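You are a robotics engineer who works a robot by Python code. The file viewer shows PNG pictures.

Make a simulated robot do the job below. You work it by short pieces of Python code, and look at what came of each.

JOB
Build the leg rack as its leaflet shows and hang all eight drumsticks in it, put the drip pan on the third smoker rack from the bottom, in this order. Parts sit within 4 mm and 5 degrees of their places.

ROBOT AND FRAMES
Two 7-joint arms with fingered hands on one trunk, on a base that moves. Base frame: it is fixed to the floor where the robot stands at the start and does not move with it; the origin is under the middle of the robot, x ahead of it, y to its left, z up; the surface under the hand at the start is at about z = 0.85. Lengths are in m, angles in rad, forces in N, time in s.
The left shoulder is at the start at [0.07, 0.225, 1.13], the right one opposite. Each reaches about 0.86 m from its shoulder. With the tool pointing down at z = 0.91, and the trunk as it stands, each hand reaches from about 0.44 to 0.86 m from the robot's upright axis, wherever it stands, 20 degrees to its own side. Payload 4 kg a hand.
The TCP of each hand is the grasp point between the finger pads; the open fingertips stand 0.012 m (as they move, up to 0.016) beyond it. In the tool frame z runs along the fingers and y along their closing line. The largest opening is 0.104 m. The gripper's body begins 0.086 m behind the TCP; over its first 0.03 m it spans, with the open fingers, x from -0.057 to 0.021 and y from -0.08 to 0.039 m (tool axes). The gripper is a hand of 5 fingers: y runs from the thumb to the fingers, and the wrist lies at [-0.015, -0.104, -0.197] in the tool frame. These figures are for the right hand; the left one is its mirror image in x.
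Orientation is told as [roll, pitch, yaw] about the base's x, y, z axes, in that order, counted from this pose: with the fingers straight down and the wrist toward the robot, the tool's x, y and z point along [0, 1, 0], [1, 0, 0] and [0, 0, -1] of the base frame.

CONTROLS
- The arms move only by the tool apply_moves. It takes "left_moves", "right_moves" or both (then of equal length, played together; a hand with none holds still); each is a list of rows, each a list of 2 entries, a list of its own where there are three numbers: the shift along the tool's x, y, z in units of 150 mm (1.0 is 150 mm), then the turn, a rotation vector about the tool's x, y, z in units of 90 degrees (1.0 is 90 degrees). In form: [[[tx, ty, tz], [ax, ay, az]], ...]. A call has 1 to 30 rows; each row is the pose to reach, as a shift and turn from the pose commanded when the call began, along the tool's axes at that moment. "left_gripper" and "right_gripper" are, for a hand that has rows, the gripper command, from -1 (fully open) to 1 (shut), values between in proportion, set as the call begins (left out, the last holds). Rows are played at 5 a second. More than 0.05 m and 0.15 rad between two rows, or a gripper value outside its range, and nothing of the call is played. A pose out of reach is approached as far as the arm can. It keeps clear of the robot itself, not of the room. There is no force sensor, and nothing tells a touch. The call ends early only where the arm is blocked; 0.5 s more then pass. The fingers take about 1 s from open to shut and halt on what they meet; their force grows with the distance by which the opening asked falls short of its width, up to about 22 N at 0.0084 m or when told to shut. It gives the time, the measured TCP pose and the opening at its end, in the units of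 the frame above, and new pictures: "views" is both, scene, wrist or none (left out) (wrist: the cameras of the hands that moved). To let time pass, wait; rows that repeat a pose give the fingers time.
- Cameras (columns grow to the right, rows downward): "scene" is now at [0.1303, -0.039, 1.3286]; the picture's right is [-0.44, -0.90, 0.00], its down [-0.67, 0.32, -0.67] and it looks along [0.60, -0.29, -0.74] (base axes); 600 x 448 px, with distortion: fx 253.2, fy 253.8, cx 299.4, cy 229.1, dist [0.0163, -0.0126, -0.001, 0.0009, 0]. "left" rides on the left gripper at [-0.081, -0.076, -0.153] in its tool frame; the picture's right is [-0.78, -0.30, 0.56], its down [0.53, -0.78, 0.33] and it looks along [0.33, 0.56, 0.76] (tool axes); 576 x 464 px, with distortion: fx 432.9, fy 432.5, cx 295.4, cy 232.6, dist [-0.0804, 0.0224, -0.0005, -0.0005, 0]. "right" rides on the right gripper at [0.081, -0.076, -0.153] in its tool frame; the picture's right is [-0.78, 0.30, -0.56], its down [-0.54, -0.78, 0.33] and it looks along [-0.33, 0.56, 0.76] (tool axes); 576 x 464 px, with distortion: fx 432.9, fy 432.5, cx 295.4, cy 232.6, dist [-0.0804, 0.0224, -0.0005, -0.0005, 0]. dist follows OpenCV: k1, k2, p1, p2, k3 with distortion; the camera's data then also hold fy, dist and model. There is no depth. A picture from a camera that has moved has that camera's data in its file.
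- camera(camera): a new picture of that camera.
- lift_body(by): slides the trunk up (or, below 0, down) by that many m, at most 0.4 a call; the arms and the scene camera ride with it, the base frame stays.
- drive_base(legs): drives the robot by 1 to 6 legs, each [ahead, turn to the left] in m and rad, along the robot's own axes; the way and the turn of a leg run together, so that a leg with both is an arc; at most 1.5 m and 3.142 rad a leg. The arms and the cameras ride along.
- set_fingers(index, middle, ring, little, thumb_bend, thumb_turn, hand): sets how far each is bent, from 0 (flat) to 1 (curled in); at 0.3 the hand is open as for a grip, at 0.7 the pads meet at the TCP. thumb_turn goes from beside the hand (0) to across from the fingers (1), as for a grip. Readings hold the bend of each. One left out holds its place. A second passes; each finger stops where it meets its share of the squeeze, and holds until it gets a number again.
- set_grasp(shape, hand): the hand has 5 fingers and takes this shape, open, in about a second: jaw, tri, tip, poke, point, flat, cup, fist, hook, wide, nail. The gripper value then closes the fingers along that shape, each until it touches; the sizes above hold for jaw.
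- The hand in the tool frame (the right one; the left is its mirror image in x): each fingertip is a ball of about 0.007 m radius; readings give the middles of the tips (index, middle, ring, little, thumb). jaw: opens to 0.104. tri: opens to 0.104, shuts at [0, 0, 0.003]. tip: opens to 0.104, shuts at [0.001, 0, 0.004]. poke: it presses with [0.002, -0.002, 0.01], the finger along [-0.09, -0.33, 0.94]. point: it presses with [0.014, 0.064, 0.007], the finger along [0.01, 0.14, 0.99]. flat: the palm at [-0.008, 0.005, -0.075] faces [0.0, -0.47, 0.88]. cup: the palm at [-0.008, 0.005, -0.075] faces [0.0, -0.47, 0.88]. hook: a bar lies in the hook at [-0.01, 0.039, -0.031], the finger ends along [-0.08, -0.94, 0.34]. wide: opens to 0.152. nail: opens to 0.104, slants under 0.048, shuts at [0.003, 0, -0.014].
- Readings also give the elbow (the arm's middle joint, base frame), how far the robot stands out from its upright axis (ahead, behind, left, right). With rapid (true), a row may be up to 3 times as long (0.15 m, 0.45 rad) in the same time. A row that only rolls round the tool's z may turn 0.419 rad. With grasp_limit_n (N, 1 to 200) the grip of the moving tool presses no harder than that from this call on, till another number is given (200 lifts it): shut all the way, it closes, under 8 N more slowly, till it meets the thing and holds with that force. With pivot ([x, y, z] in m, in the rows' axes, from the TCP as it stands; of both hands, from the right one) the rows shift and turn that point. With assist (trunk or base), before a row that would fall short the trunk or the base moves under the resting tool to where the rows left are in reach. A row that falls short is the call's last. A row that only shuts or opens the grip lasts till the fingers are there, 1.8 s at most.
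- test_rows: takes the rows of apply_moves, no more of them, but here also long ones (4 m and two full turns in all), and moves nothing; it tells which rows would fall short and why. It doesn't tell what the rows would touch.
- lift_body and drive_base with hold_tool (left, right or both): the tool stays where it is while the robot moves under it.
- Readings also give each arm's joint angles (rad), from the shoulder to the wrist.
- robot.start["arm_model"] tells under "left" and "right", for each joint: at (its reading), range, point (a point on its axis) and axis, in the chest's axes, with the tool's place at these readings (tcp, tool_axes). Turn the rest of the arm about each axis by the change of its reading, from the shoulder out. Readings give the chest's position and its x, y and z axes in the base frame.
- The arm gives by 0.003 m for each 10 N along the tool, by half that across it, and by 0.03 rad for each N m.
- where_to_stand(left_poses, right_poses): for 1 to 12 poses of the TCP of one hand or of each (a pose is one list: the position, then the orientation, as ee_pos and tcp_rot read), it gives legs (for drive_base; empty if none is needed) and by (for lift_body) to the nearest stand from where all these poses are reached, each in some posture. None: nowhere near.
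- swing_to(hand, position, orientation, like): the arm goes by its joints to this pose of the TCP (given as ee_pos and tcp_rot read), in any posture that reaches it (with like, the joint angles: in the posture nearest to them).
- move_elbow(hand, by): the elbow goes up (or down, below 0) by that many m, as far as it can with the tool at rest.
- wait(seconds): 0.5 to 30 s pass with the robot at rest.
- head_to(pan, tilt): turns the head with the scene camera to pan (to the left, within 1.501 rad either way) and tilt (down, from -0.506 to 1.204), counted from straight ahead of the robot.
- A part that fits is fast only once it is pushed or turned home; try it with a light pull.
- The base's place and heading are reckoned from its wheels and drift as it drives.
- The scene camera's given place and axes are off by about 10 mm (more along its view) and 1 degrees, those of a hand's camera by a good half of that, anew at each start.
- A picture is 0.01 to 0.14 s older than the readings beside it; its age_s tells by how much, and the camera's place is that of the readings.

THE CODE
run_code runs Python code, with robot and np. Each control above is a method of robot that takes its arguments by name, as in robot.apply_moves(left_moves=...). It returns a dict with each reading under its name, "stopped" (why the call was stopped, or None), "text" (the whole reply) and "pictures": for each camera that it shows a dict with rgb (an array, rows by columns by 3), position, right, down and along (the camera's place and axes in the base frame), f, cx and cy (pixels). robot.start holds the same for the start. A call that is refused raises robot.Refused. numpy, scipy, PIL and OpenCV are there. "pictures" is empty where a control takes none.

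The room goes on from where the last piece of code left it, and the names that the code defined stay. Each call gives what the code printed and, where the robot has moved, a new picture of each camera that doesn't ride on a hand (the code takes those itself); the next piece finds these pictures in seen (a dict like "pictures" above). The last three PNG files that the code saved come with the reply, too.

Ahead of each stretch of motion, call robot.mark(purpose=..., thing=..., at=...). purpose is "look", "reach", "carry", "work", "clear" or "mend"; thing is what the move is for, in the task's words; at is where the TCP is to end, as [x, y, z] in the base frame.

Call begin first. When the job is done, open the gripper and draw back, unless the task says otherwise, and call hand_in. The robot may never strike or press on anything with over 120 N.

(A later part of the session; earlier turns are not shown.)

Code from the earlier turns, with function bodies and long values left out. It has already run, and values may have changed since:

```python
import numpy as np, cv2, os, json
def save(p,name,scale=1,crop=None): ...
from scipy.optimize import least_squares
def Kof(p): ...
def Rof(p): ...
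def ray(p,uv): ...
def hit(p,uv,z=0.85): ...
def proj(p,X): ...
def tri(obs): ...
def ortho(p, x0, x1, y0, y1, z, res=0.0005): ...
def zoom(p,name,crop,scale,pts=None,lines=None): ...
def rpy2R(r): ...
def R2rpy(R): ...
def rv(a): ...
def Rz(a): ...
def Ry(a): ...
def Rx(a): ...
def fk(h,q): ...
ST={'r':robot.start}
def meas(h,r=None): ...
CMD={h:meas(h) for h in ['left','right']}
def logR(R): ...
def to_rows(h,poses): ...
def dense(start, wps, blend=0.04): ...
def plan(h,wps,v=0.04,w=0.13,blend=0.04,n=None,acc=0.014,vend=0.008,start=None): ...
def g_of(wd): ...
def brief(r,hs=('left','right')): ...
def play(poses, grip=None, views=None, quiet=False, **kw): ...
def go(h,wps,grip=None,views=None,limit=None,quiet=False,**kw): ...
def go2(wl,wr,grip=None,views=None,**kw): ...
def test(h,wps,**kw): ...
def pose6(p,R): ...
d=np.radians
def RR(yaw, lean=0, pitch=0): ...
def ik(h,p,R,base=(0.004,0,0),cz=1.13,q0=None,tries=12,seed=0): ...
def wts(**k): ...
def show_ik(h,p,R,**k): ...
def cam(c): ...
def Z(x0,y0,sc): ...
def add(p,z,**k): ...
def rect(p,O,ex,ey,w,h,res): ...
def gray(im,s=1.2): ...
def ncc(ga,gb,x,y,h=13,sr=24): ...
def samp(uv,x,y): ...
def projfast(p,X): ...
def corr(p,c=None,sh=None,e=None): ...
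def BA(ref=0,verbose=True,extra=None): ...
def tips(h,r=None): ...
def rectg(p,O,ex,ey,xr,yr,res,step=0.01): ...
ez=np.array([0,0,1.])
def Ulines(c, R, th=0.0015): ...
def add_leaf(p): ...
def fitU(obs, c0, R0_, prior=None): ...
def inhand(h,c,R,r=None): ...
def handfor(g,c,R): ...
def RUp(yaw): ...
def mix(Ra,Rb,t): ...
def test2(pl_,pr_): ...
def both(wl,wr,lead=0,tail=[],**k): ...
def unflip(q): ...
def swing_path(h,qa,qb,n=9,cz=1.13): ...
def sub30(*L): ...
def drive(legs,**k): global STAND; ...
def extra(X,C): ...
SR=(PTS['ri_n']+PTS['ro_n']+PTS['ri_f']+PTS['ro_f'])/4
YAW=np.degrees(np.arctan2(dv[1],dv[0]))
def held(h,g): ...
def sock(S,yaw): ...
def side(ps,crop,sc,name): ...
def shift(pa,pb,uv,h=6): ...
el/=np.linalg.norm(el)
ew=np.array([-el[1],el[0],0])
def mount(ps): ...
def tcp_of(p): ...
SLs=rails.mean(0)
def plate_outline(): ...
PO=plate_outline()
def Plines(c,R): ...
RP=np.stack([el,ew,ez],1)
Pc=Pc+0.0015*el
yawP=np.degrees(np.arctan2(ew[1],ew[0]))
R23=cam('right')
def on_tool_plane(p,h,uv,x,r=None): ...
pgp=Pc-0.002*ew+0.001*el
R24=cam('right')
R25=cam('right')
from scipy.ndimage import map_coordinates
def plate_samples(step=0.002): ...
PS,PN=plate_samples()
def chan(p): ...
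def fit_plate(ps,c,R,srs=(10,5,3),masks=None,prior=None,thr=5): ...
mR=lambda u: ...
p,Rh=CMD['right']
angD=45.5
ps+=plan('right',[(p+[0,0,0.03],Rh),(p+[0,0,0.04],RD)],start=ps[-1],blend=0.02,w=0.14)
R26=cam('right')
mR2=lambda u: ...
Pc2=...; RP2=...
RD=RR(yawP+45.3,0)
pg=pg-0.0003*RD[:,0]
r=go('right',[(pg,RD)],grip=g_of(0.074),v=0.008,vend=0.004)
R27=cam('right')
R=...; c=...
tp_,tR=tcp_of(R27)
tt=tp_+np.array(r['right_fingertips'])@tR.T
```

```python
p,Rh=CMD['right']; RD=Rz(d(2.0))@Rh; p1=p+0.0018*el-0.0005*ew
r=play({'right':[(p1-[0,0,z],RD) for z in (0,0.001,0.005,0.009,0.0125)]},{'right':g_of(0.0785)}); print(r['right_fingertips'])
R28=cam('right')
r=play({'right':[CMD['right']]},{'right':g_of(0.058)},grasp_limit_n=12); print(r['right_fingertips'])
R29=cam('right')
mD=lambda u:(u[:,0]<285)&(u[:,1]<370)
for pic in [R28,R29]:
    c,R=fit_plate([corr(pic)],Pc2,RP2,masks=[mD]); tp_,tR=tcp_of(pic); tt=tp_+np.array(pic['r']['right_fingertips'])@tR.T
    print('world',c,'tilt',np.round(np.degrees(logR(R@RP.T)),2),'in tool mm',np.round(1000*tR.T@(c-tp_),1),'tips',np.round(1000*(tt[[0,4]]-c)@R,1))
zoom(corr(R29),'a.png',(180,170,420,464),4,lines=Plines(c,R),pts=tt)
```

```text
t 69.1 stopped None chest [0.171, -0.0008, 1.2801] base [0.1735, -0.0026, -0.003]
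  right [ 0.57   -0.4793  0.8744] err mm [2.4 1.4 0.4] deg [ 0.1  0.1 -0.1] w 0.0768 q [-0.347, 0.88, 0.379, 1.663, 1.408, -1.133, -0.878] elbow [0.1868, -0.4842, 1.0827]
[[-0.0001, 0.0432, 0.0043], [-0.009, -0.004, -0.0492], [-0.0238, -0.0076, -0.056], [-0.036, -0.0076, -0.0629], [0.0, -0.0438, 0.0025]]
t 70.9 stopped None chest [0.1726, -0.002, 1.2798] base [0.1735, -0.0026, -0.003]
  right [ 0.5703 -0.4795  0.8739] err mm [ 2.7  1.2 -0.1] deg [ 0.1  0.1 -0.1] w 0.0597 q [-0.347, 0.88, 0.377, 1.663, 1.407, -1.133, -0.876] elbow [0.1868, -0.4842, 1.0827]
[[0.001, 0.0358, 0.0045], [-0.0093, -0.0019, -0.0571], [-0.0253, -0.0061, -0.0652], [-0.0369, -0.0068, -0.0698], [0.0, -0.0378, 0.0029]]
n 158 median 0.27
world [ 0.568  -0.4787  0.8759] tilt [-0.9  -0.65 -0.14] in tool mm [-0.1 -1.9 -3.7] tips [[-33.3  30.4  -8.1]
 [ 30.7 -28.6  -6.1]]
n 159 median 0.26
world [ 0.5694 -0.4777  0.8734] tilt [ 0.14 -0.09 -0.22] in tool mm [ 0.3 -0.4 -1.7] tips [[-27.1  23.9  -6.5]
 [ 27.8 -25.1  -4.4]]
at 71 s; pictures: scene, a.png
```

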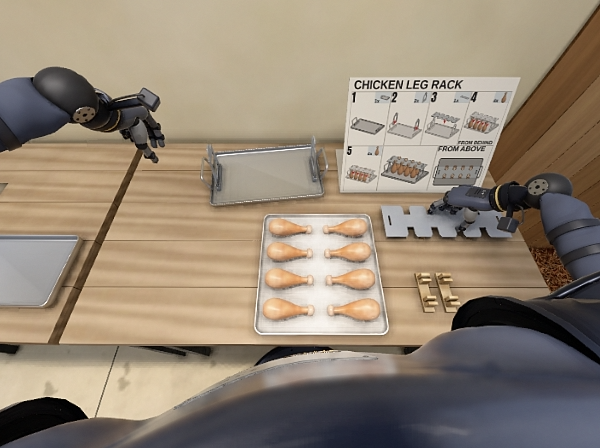

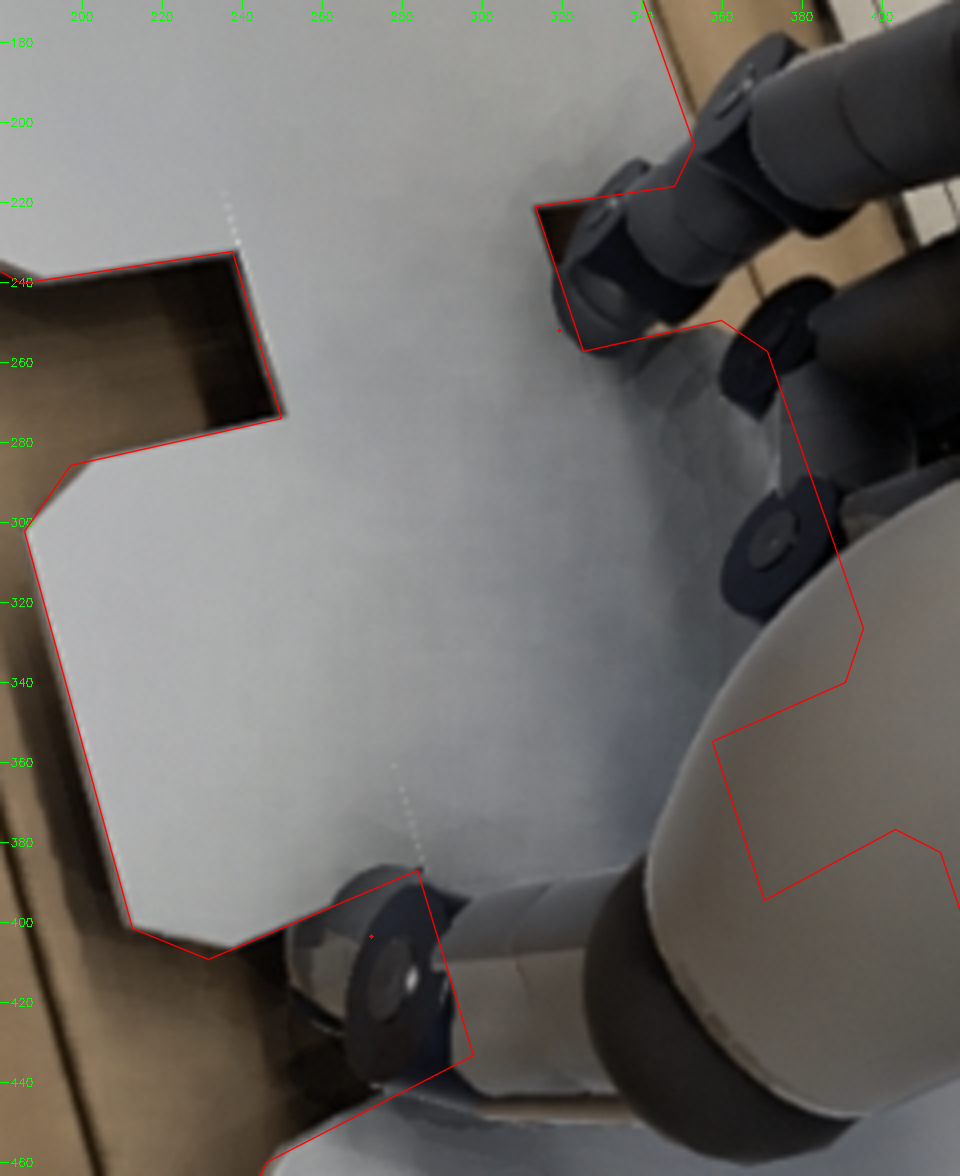

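```python
robot.mark(purpose='carry',thing='top plate',at=list(CMD['right'][0]+[0,0,0.02]))
p,Rh=CMD['right']
r=play({'right':[(p+[0,0,z],Rh) for z in (0,0,0.003,0.008,0.014,0.02)]},{'right':g_of(0.048)},grasp_limit_n=12); print(r['right_fingertips'])
R30=cam('right'); P14=cam('scene')
tp_,tR=tcp_of(R29); GP=(tR.T@(c-tp_),tR.T@R)
for pic in [R30]:
    tp_,tR=tcp_of(pic)
    c,R=fit_plate([corr(pic)],tp_+tR@GP[0],tR@GP[1],masks=[mD]); tt=tp_+np.array(pic['r']['right_fingertips'])@tR.T
    print('world',c,'tilt',np.round(np.degrees(logR(R@RP.T)),2),'in tool mm',np.round(1000*tR.T@(c-tp_),1),'tips',np.round(1000*(tt[[0,4]]-c)@R,1))
zoom(corr(R30),'a.png',(0,0,576,464),2,lines=Plines(c,R),pts=tt); zoom(corr(P14),'b.png',(370,160,530,260),8,lines=Plines(c,R))
```

```text
t 73.4 stopped None chest [0.1725, -0.0019, 1.2799] base [0.1735, -0.0026, -0.003]
  right [ 0.5671 -0.4798  0.8939] err mm [-0.5  0.9 -0.1] deg [ 0.1  0.1 -0.1] w 0.059 q [-0.372, 0.901, 0.426, 1.707, 1.421, -1.162, -0.841] elbow [0.1867, -0.4885, 1.0894]
[[-0.0005, 0.0359, 0.0044], [-0.0078, -0.002, -0.0593], [-0.0248, -0.0034, -0.0649], [-0.0368, -0.0045, -0.0715], [-0.0012, -0.0362, 0.0028]]
n 155 median 0.27
world [ 0.5679 -0.4799  0.8932] tilt [ 0.3  -0.41 -0.18] in tool mm [-0.4  0.3 -1.1] tips [[-26.1  24.1  -5.8]
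 [ 27.4 -24.2  -3.5]]
at 73 s; pictures: scene, a.png, b.png
```

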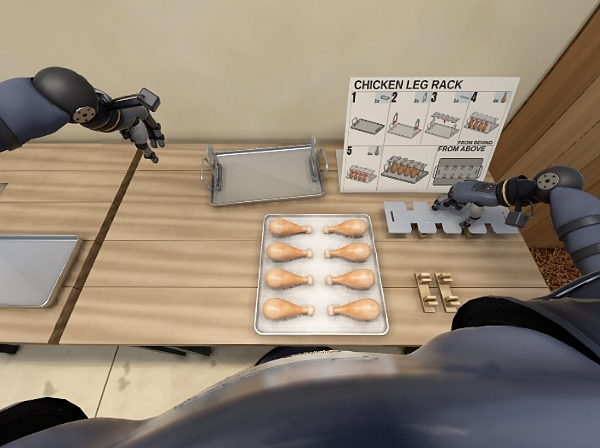

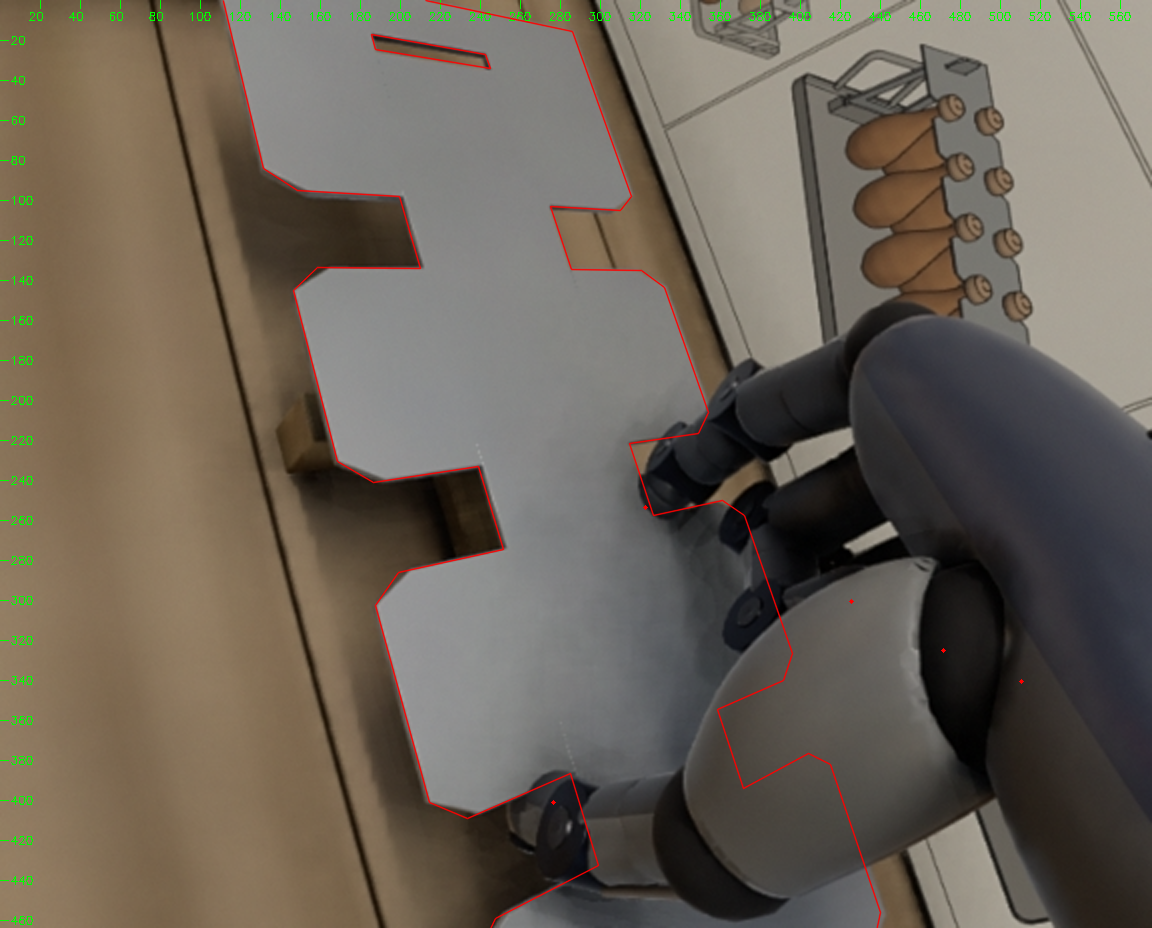

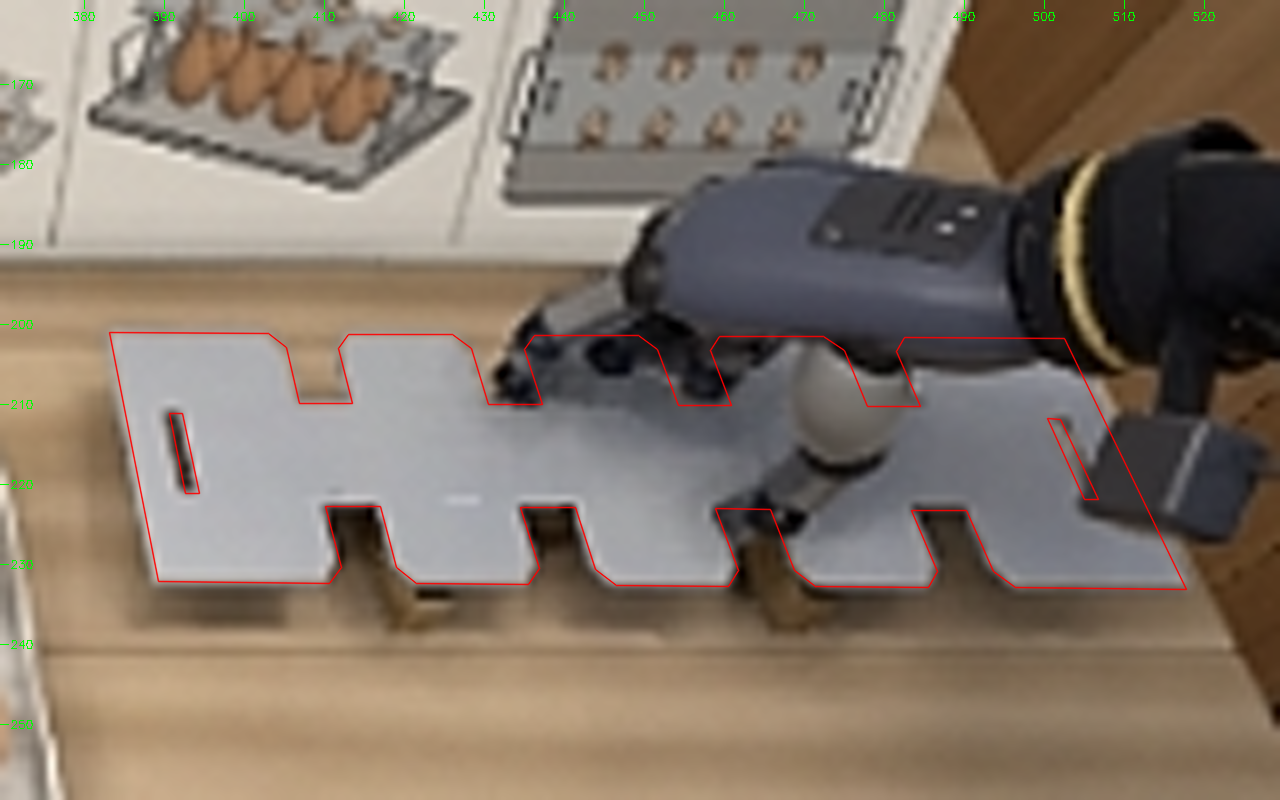

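```python
GP=(tR.T@(c-tp_),tR.T@R)
L21=cam('left')
cL=SLs+[0,0,-0.0235+0.109]; cR=SR+[0,0,-0.0235+0.109]
zoom(corr(L21),'a.png',(400,105,540,280),6,lines=Ulines(cL,RUp(YAW+90))[::2]+sock(SLs,YAW))
zoom(corr(P14),'b.png',(195,125,335,205),9,lines=[Ulines(cL,RUp(YAW+90),0)[0],Ulines(cR,RUp(YAW+90),0)[0]]+sock(SLs,YAW)+sock(SR,YAW))
zoom(corr(P14),'c.png',(195,125,335,205),9)
```

```text
at 73 s; pictures: a.png, b.png, c.png
```

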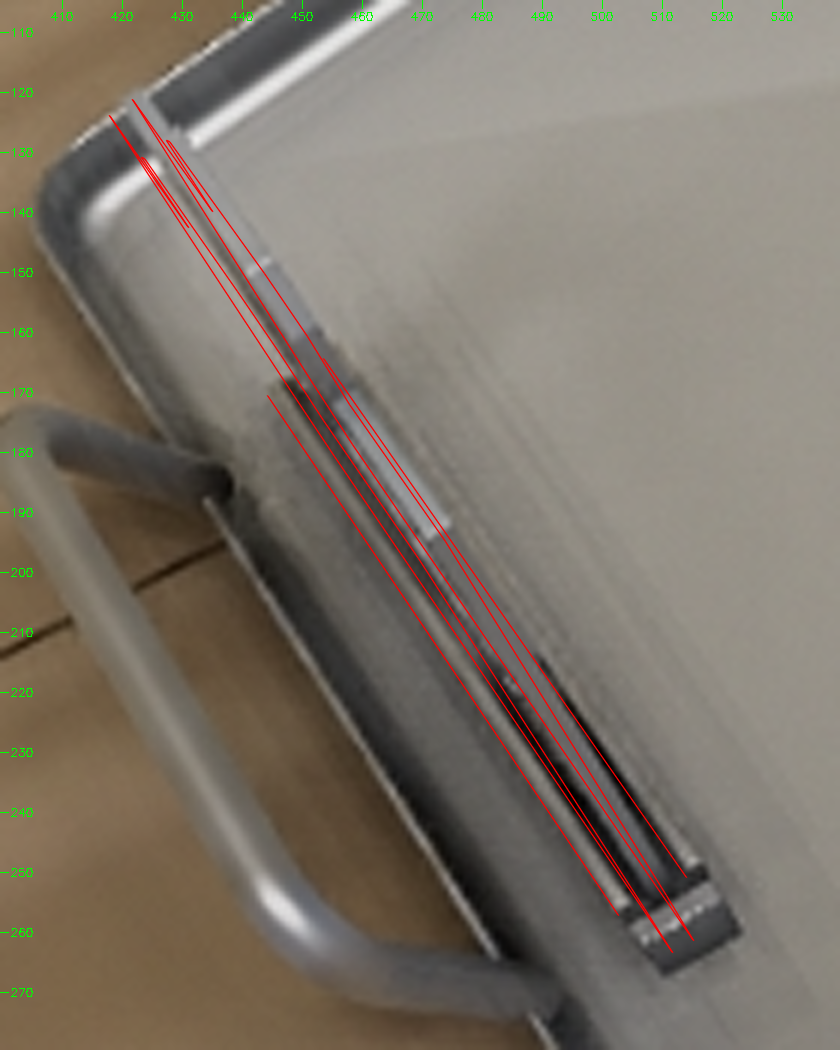

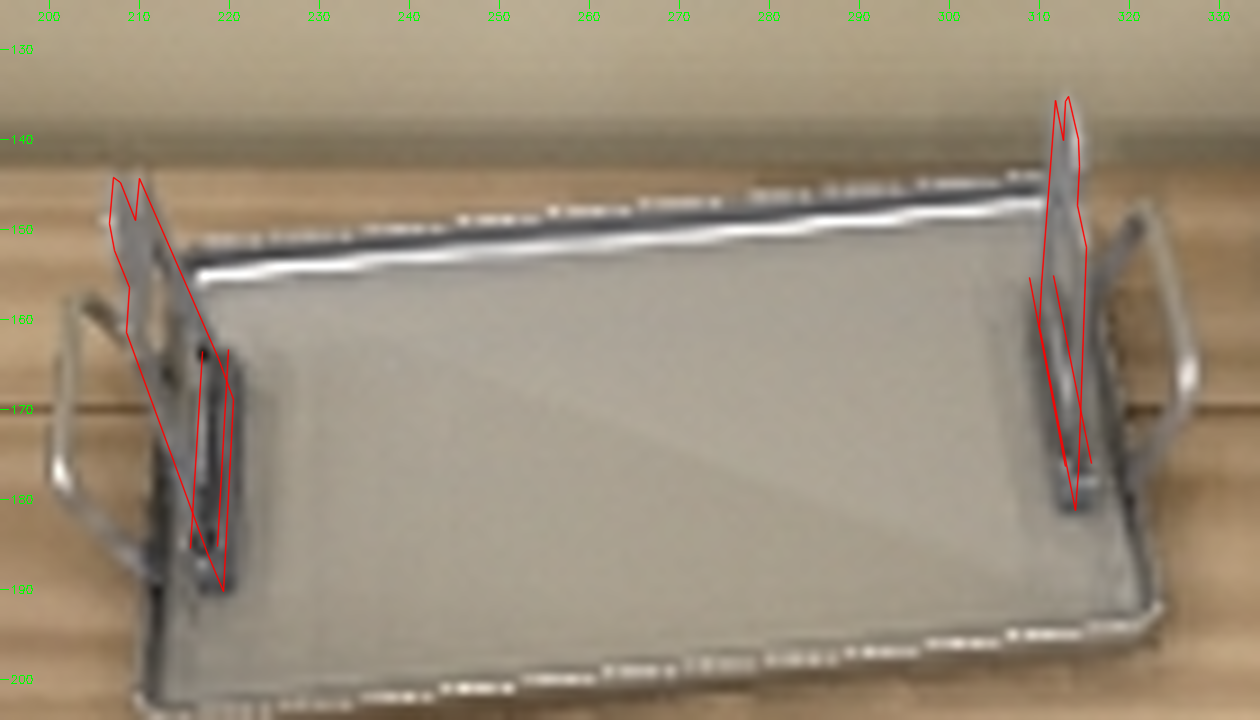

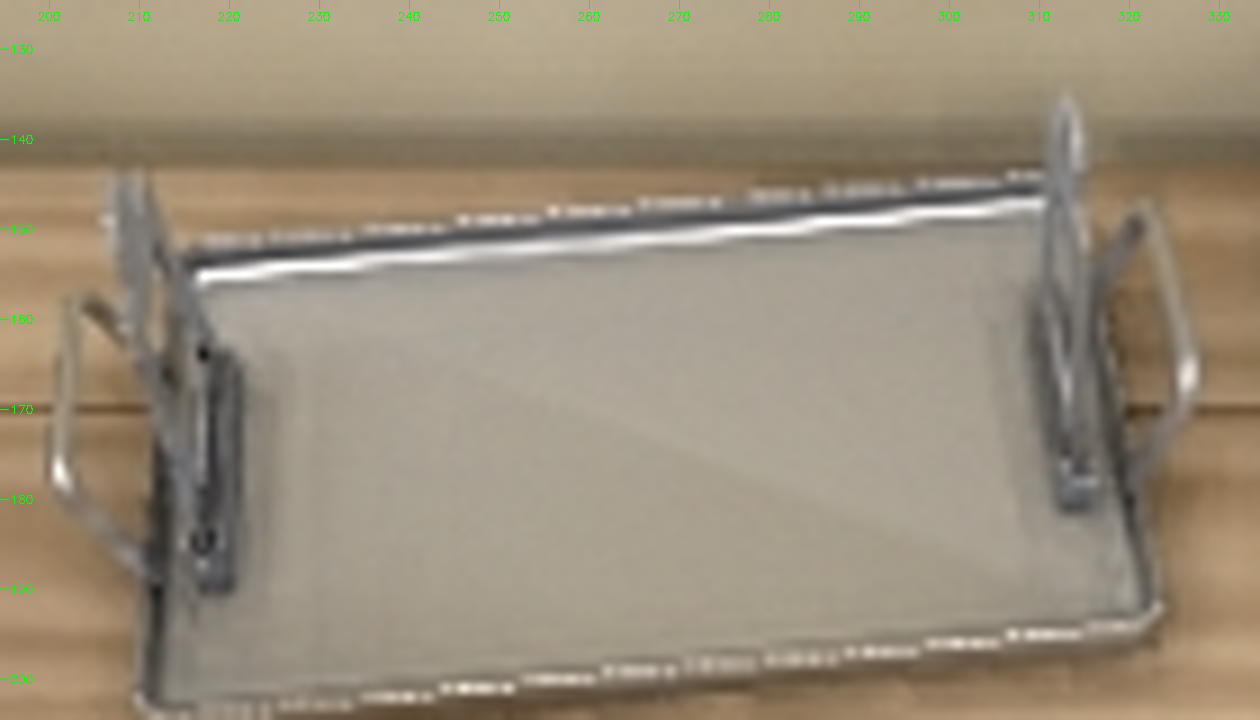

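```python
RC=(SLs+SR)/2; dv=SR-SLs; print(np.linalg.norm(dv),np.degrees(np.arctan2(dv[0],-dv[1])))
YAW=np.degrees(np.arctan2(dv[0],-dv[1])); eS=np.array([np.cos(d(YAW)),np.sin(d(YAW)),0]); nS=np.array([-eS[1],eS[0],0]); RK=np.stack([-nS,eS,ez],1)
hp,hR=handfor(GP,np.array([RC[0],RC[1],0.995]),RK); hR2=RR(np.degrees(R2rpy(hR))[2],0); print(hp,np.degrees(R2rpy(hR)))
p,Rh=CMD['right']
wr=[([0.575,-0.45,0.98],Rh),([0.68,-0.09,1.025],hR),(hp+[-0.04,0.008,0.03],hR),(hp+[0,0,0.012],hR),(hp,hR)]
t_=test('right',wr+[(hp-[0,0,0.035],hR)],blend=0.08)
if 'every row' in t_['text']:
    robot.mark(purpose='carry',thing='top plate onto the uprights',at=list(hp-[0,0,0.03]))
    r=go('right',wr,blend=0.08,v=0.035,acc=0.008,vend=0.005); print(r['right_fingertips'])
    R31=cam('right'); L22=cam('left'); P15=cam('scene'); save(R31,'r.png',2); zoom(L22,'a.png',(380,40,576,290),4)
```

```text
0.2957279723297439 -5.401738747200673
[ 0.8587 -0.0267  0.9939] [ 0.1839  0.5687 41.9735]
right 20 rows: every row is in reach
right fingertips at the last pose, as now bent (base frame): [[0.887, -0.002, 0.955], [0.865, -0.033, 1.018], [0.875, -0.047, 1.025], [0.882, -0.056, 1.03], [0.834, -0.051, 0.957]]
t 78.8 stopped None chest [0.1719, -0.0005, 1.2808] base [0.1735, -0.0026, -0.003]
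  right [ 0.8597 -0.0256  0.9945] err mm [1.  1.1 0.6] deg [-0.  -0.2 -0.2] w 0.0585 q [1.014, 0.119, -0.695, 1.073, 0.778, -1.234, -0.183] elbow [0.5286, -0.2502, 1.1195]
[[-0.0005, 0.0359, 0.0044], [-0.0078, -0.002, -0.0593], [-0.0248, -0.0034, -0.0649], [-0.0368, -0.0045, -0.0715], [-0.0012, -0.0362, 0.0028]]
at 79 s; pictures: scene, r.png, a.png
```

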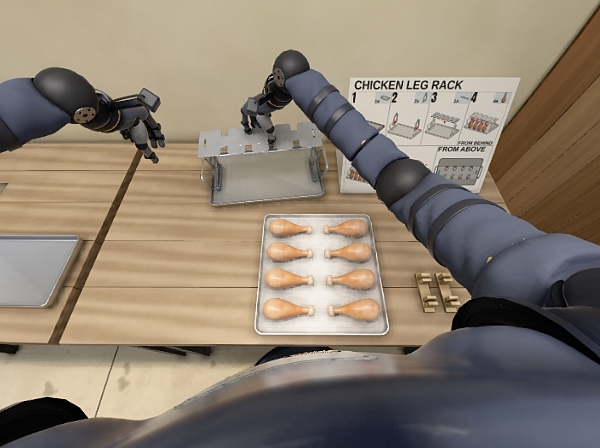

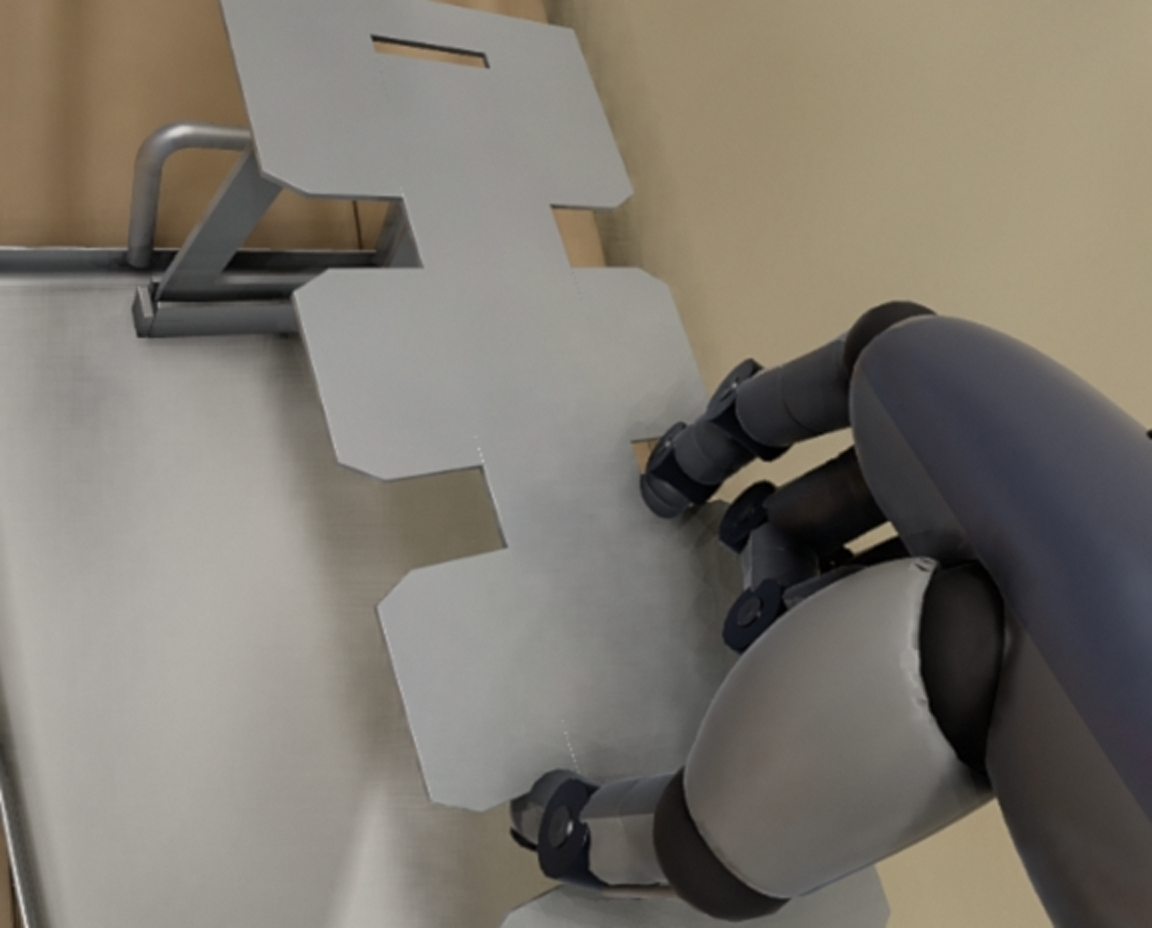

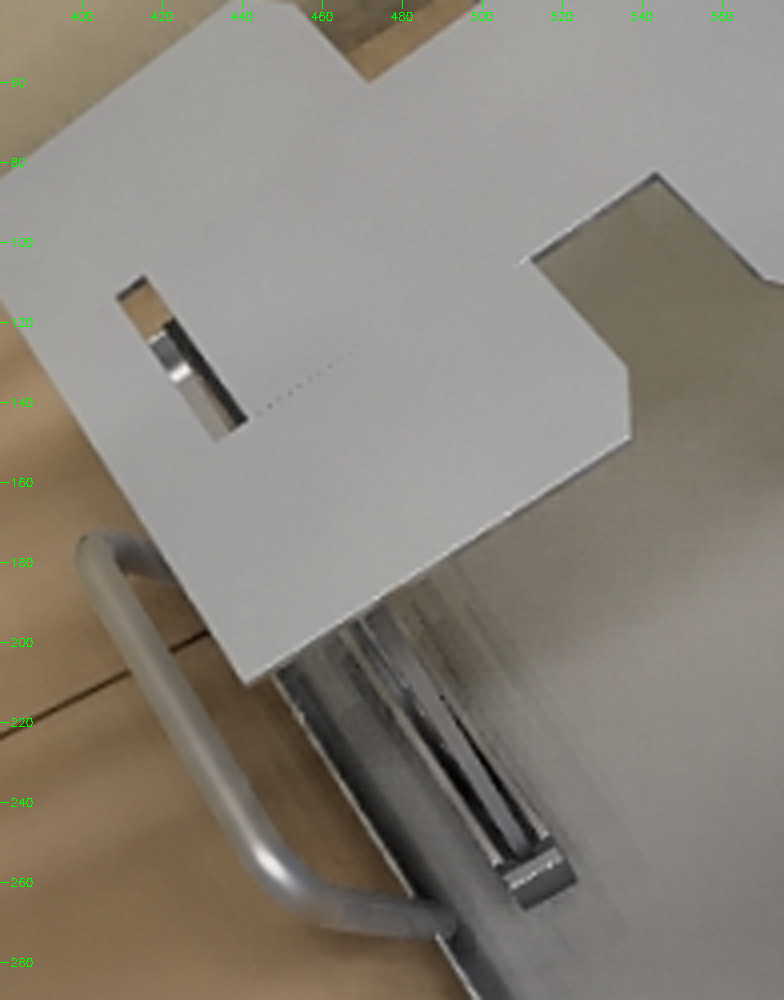

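```python
tp_,tR=tcp_of(R31)
c,R=fit_plate([corr(R31)],tp_+tR@GP[0],tR@GP[1],masks=[mD],thr=4); print('right only',np.round(1000*RK.T@(c-RC),1),np.round(np.degrees(logR(RK.T@R)),2))
cL_,RL_=fit_plate([corr(L22)],c,R,srs=(8,4,3),thr=4,prior=lambda c_,R_:[(c_[2]-c[2])/0.0002]+list(logR(R.T@R_)[:2]/0.0005)); print('left only',np.round(1000*RK.T@(cL_-RC),1),np.round(np.degrees(logR(RK.T@RL_)),2))
a=corr(L21); z=Z(400,105,6)
print('tab near top end',np.round(1000*RK.T@(hit(a,z(258,265),0.984)-RC),1),'near shoulder end',np.round(1000*RK.T@(hit(a,z(437,530),0.963)-RC),1),'far shoulder end',np.round(1000*RK.T@(hit(a,z(133,95),0.963)-RC),1),'socket end',np.round(1000*RK.T@(hit(a,z(675,915),0.871)-RC),1))
a=corr(L22); z=Z(380,40,4); zs=(c+R@[-0.148,0,0])[2]
print('slot far',np.round(1000*RK.T@(hit(a,z(130,286),zs)-RC),1),'slot near',np.round(1000*RK.T@(hit(a,z(233,431),zs)-RC),1),'socket end',np.round(1000*RK.T@(hit(a,z(535,868),0.871)-RC),1))
zoom(corr(P15),'b.png',(190,110,335,215),9,lines=Plines(c,R)+[Ulines(cL,RUp(YAW+90),0)[0],Ulines(cR,RUp(YAW+90),0)[0]])
zoom(corr(P15),'c.png',(190,110,335,215),9)
```

```text
n 159 median 0.26
right only [ -2.    1.  120.6] [ 1.95 -1.21 -0.4 ]
n 189 median 0.26
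left only [ -0.5   2.3 120.6] [ 1.94 -1.21 -0.01]
tab near top end [-146.4   -9.   106.6] near shoulder end [-146.5  -32.8   85.6] far shoulder end [-146.    34.5   85.6] socket end [-146.8  -46.8   -6.4]
slot far [-148.4   18.8  117.5] slot near [-148.4  -13.8  117.5] socket end [-146.   -46.9   -6.4]
at 79 s; pictures: b.png, c.png
```

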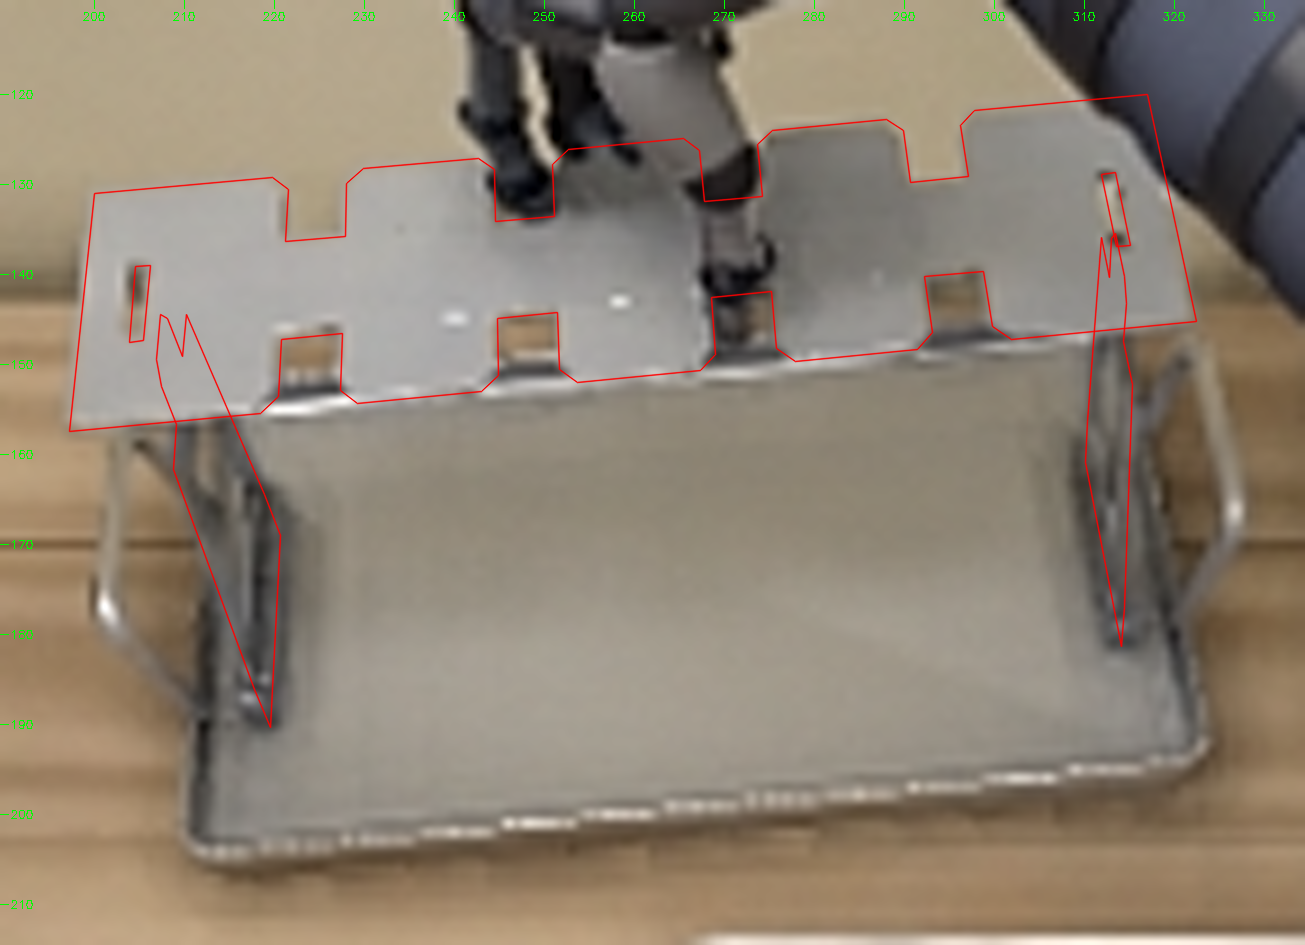

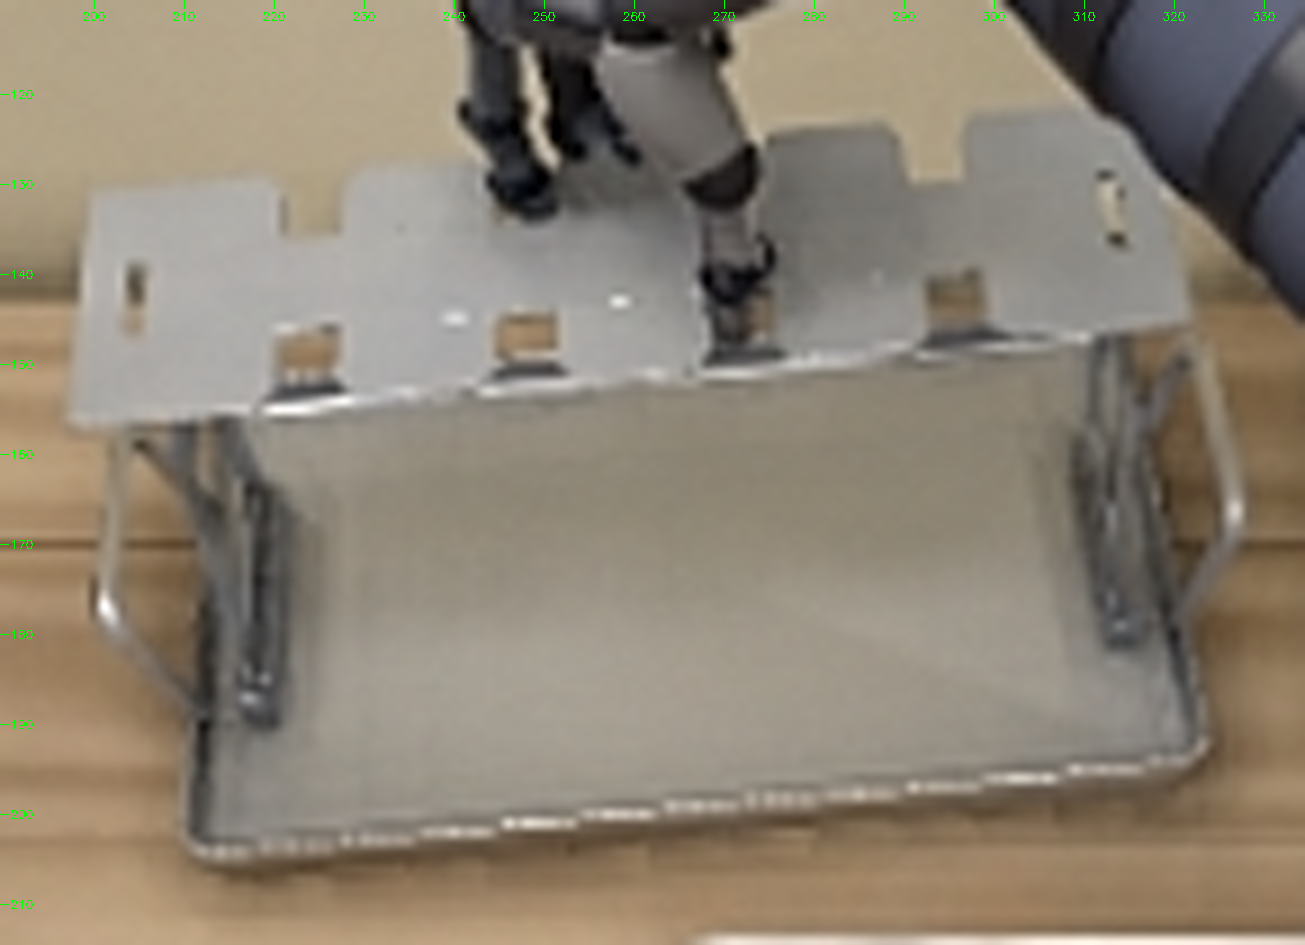

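```python
print([shift(R30,R31,uv,h=7) for uv in [(186,18),(244,34),(275,103),(253,273),(188,302)]])
p,Rh=CMD['right']; p1=p+RK@[0.0025,-0.001,0]
r=play({'right':[(p1-[0,0,z],Rh) for z in (0.003,0.006,0.008)]})
R32=cam('right'); L23=cam('left'); P16=cam('scene')
zoom(L23,'a.png',(390,90,480,200),9); zoom(P16,'b.png',(190,110,335,215),9); zoom(R32,'c.png',(150,0,290,60),8)
```

```text
[array([-0.81, -0.06]), array([-0.11, -0.05]), array([-0.14, -0.63]), array([ 1.42, -0.37]), array([0.92, 0.12])]
t 80.5 stopped None chest [0.172, -0.0005, 1.2808] base [0.1735, -0.0026, -0.003]
  right [ 0.8586 -0.0293  0.9865] err mm [ 1.1 -0.2  0.6] deg [-0.  -0.2 -0.2] w 0.0585 q [0.998, 0.127, -0.695, 1.077, 0.778, -1.222, -0.19] elbow [0.5232, -0.2543, 1.1164]
at 80 s; pictures: scene, a.png, b.png, c.png
```

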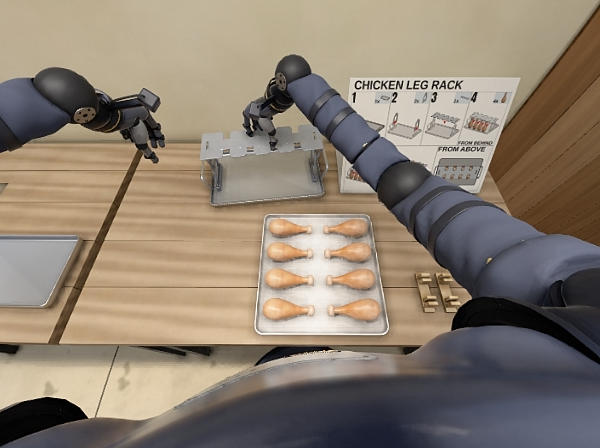

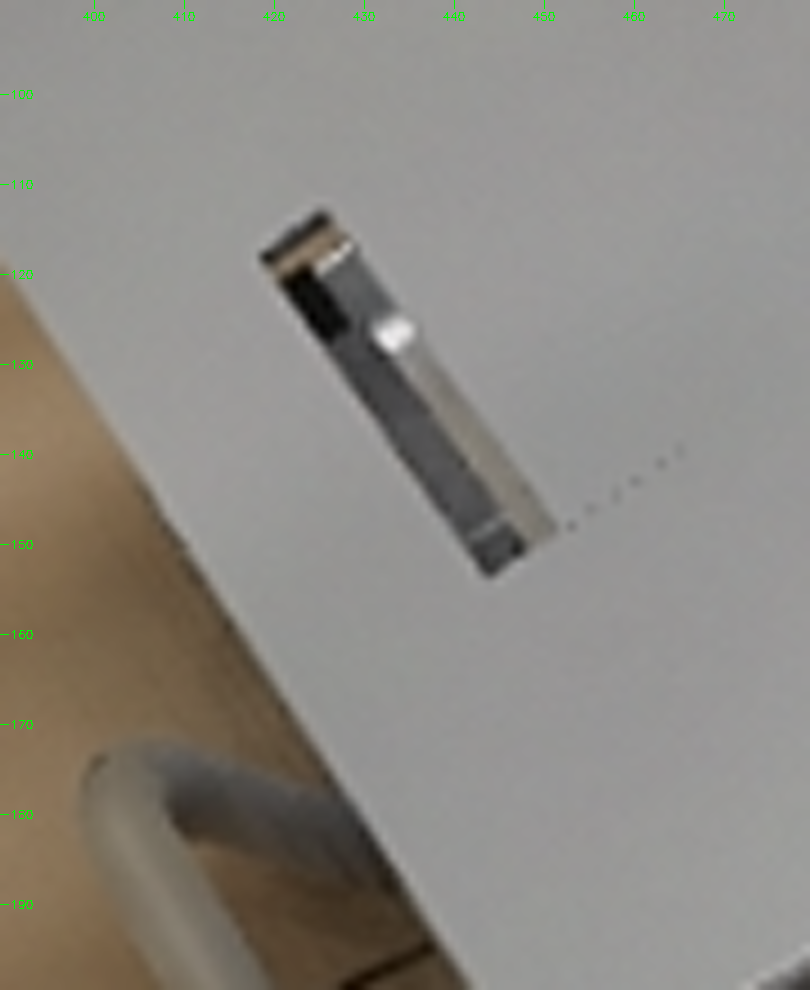

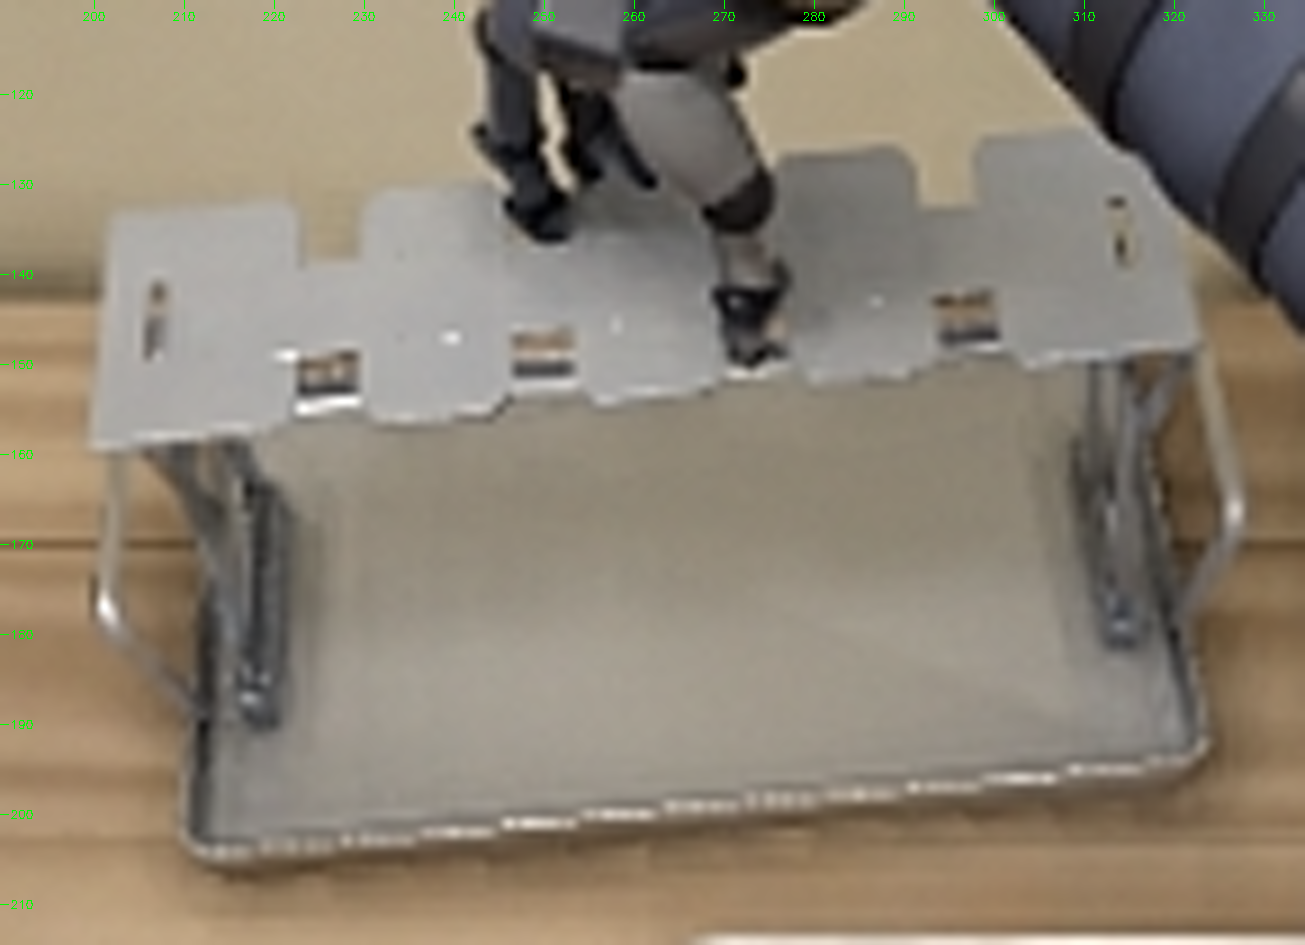

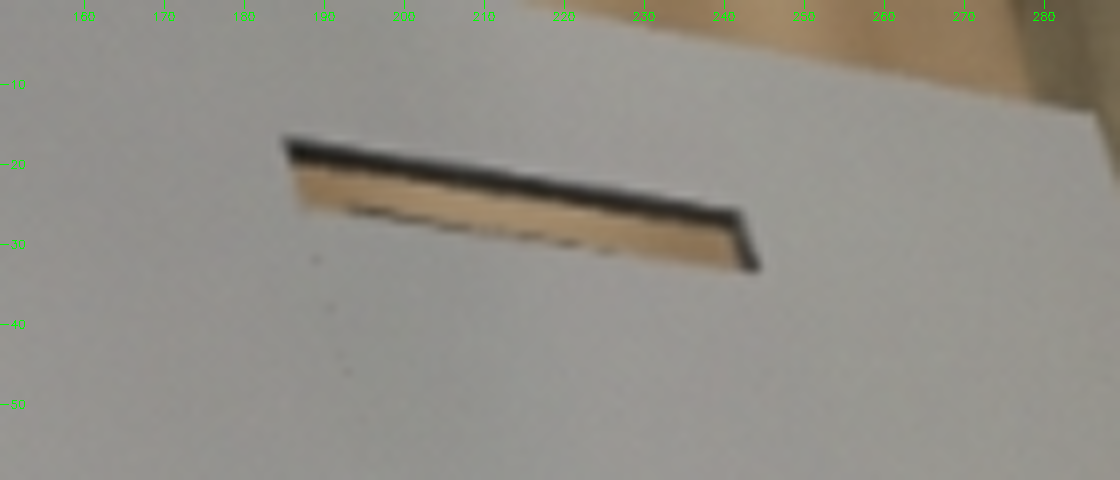

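```python
p,Rh=CMD['right']; p1=p+RK@[-0.0008,0,0]
r=play({'right':[(p1-[0,0,z],Rh) for z in (0.0,0.002,0.004,0.0065,0.009)]})
R33=cam('right'); L24=cam('left'); P17=cam('scene')
print([shift(R32,R33,uv,h=7) for uv in [(275,103),(253,273),(188,302),(286,14)]])
zoom(L24,'a.png',(390,90,480,200),7); zoom(P17,'b.png',(190,110,335,215),9); zoom(R33,'c.png',(150,0,290,60),8)
```

```text
t 81.8 stopped None chest [0.172, -0.0003, 1.2808] base [0.1735, -0.0026, -0.003]
  right [ 0.8596 -0.0273  0.9774] err mm [2.  1.  0.5] deg [-0.  -0.2 -0.2] w 0.0585 q [0.988, 0.12, -0.696, 1.061, 0.773, -1.203, -0.199] elbow [0.5236, -0.2547, 1.1116]
[array([ 0.99, -0.37]), array([ 0.19, -0.2 ]), array([ 0.11, -0.1 ]), None]
at 82 s; pictures: scene, a.png, b.png, c.png
```

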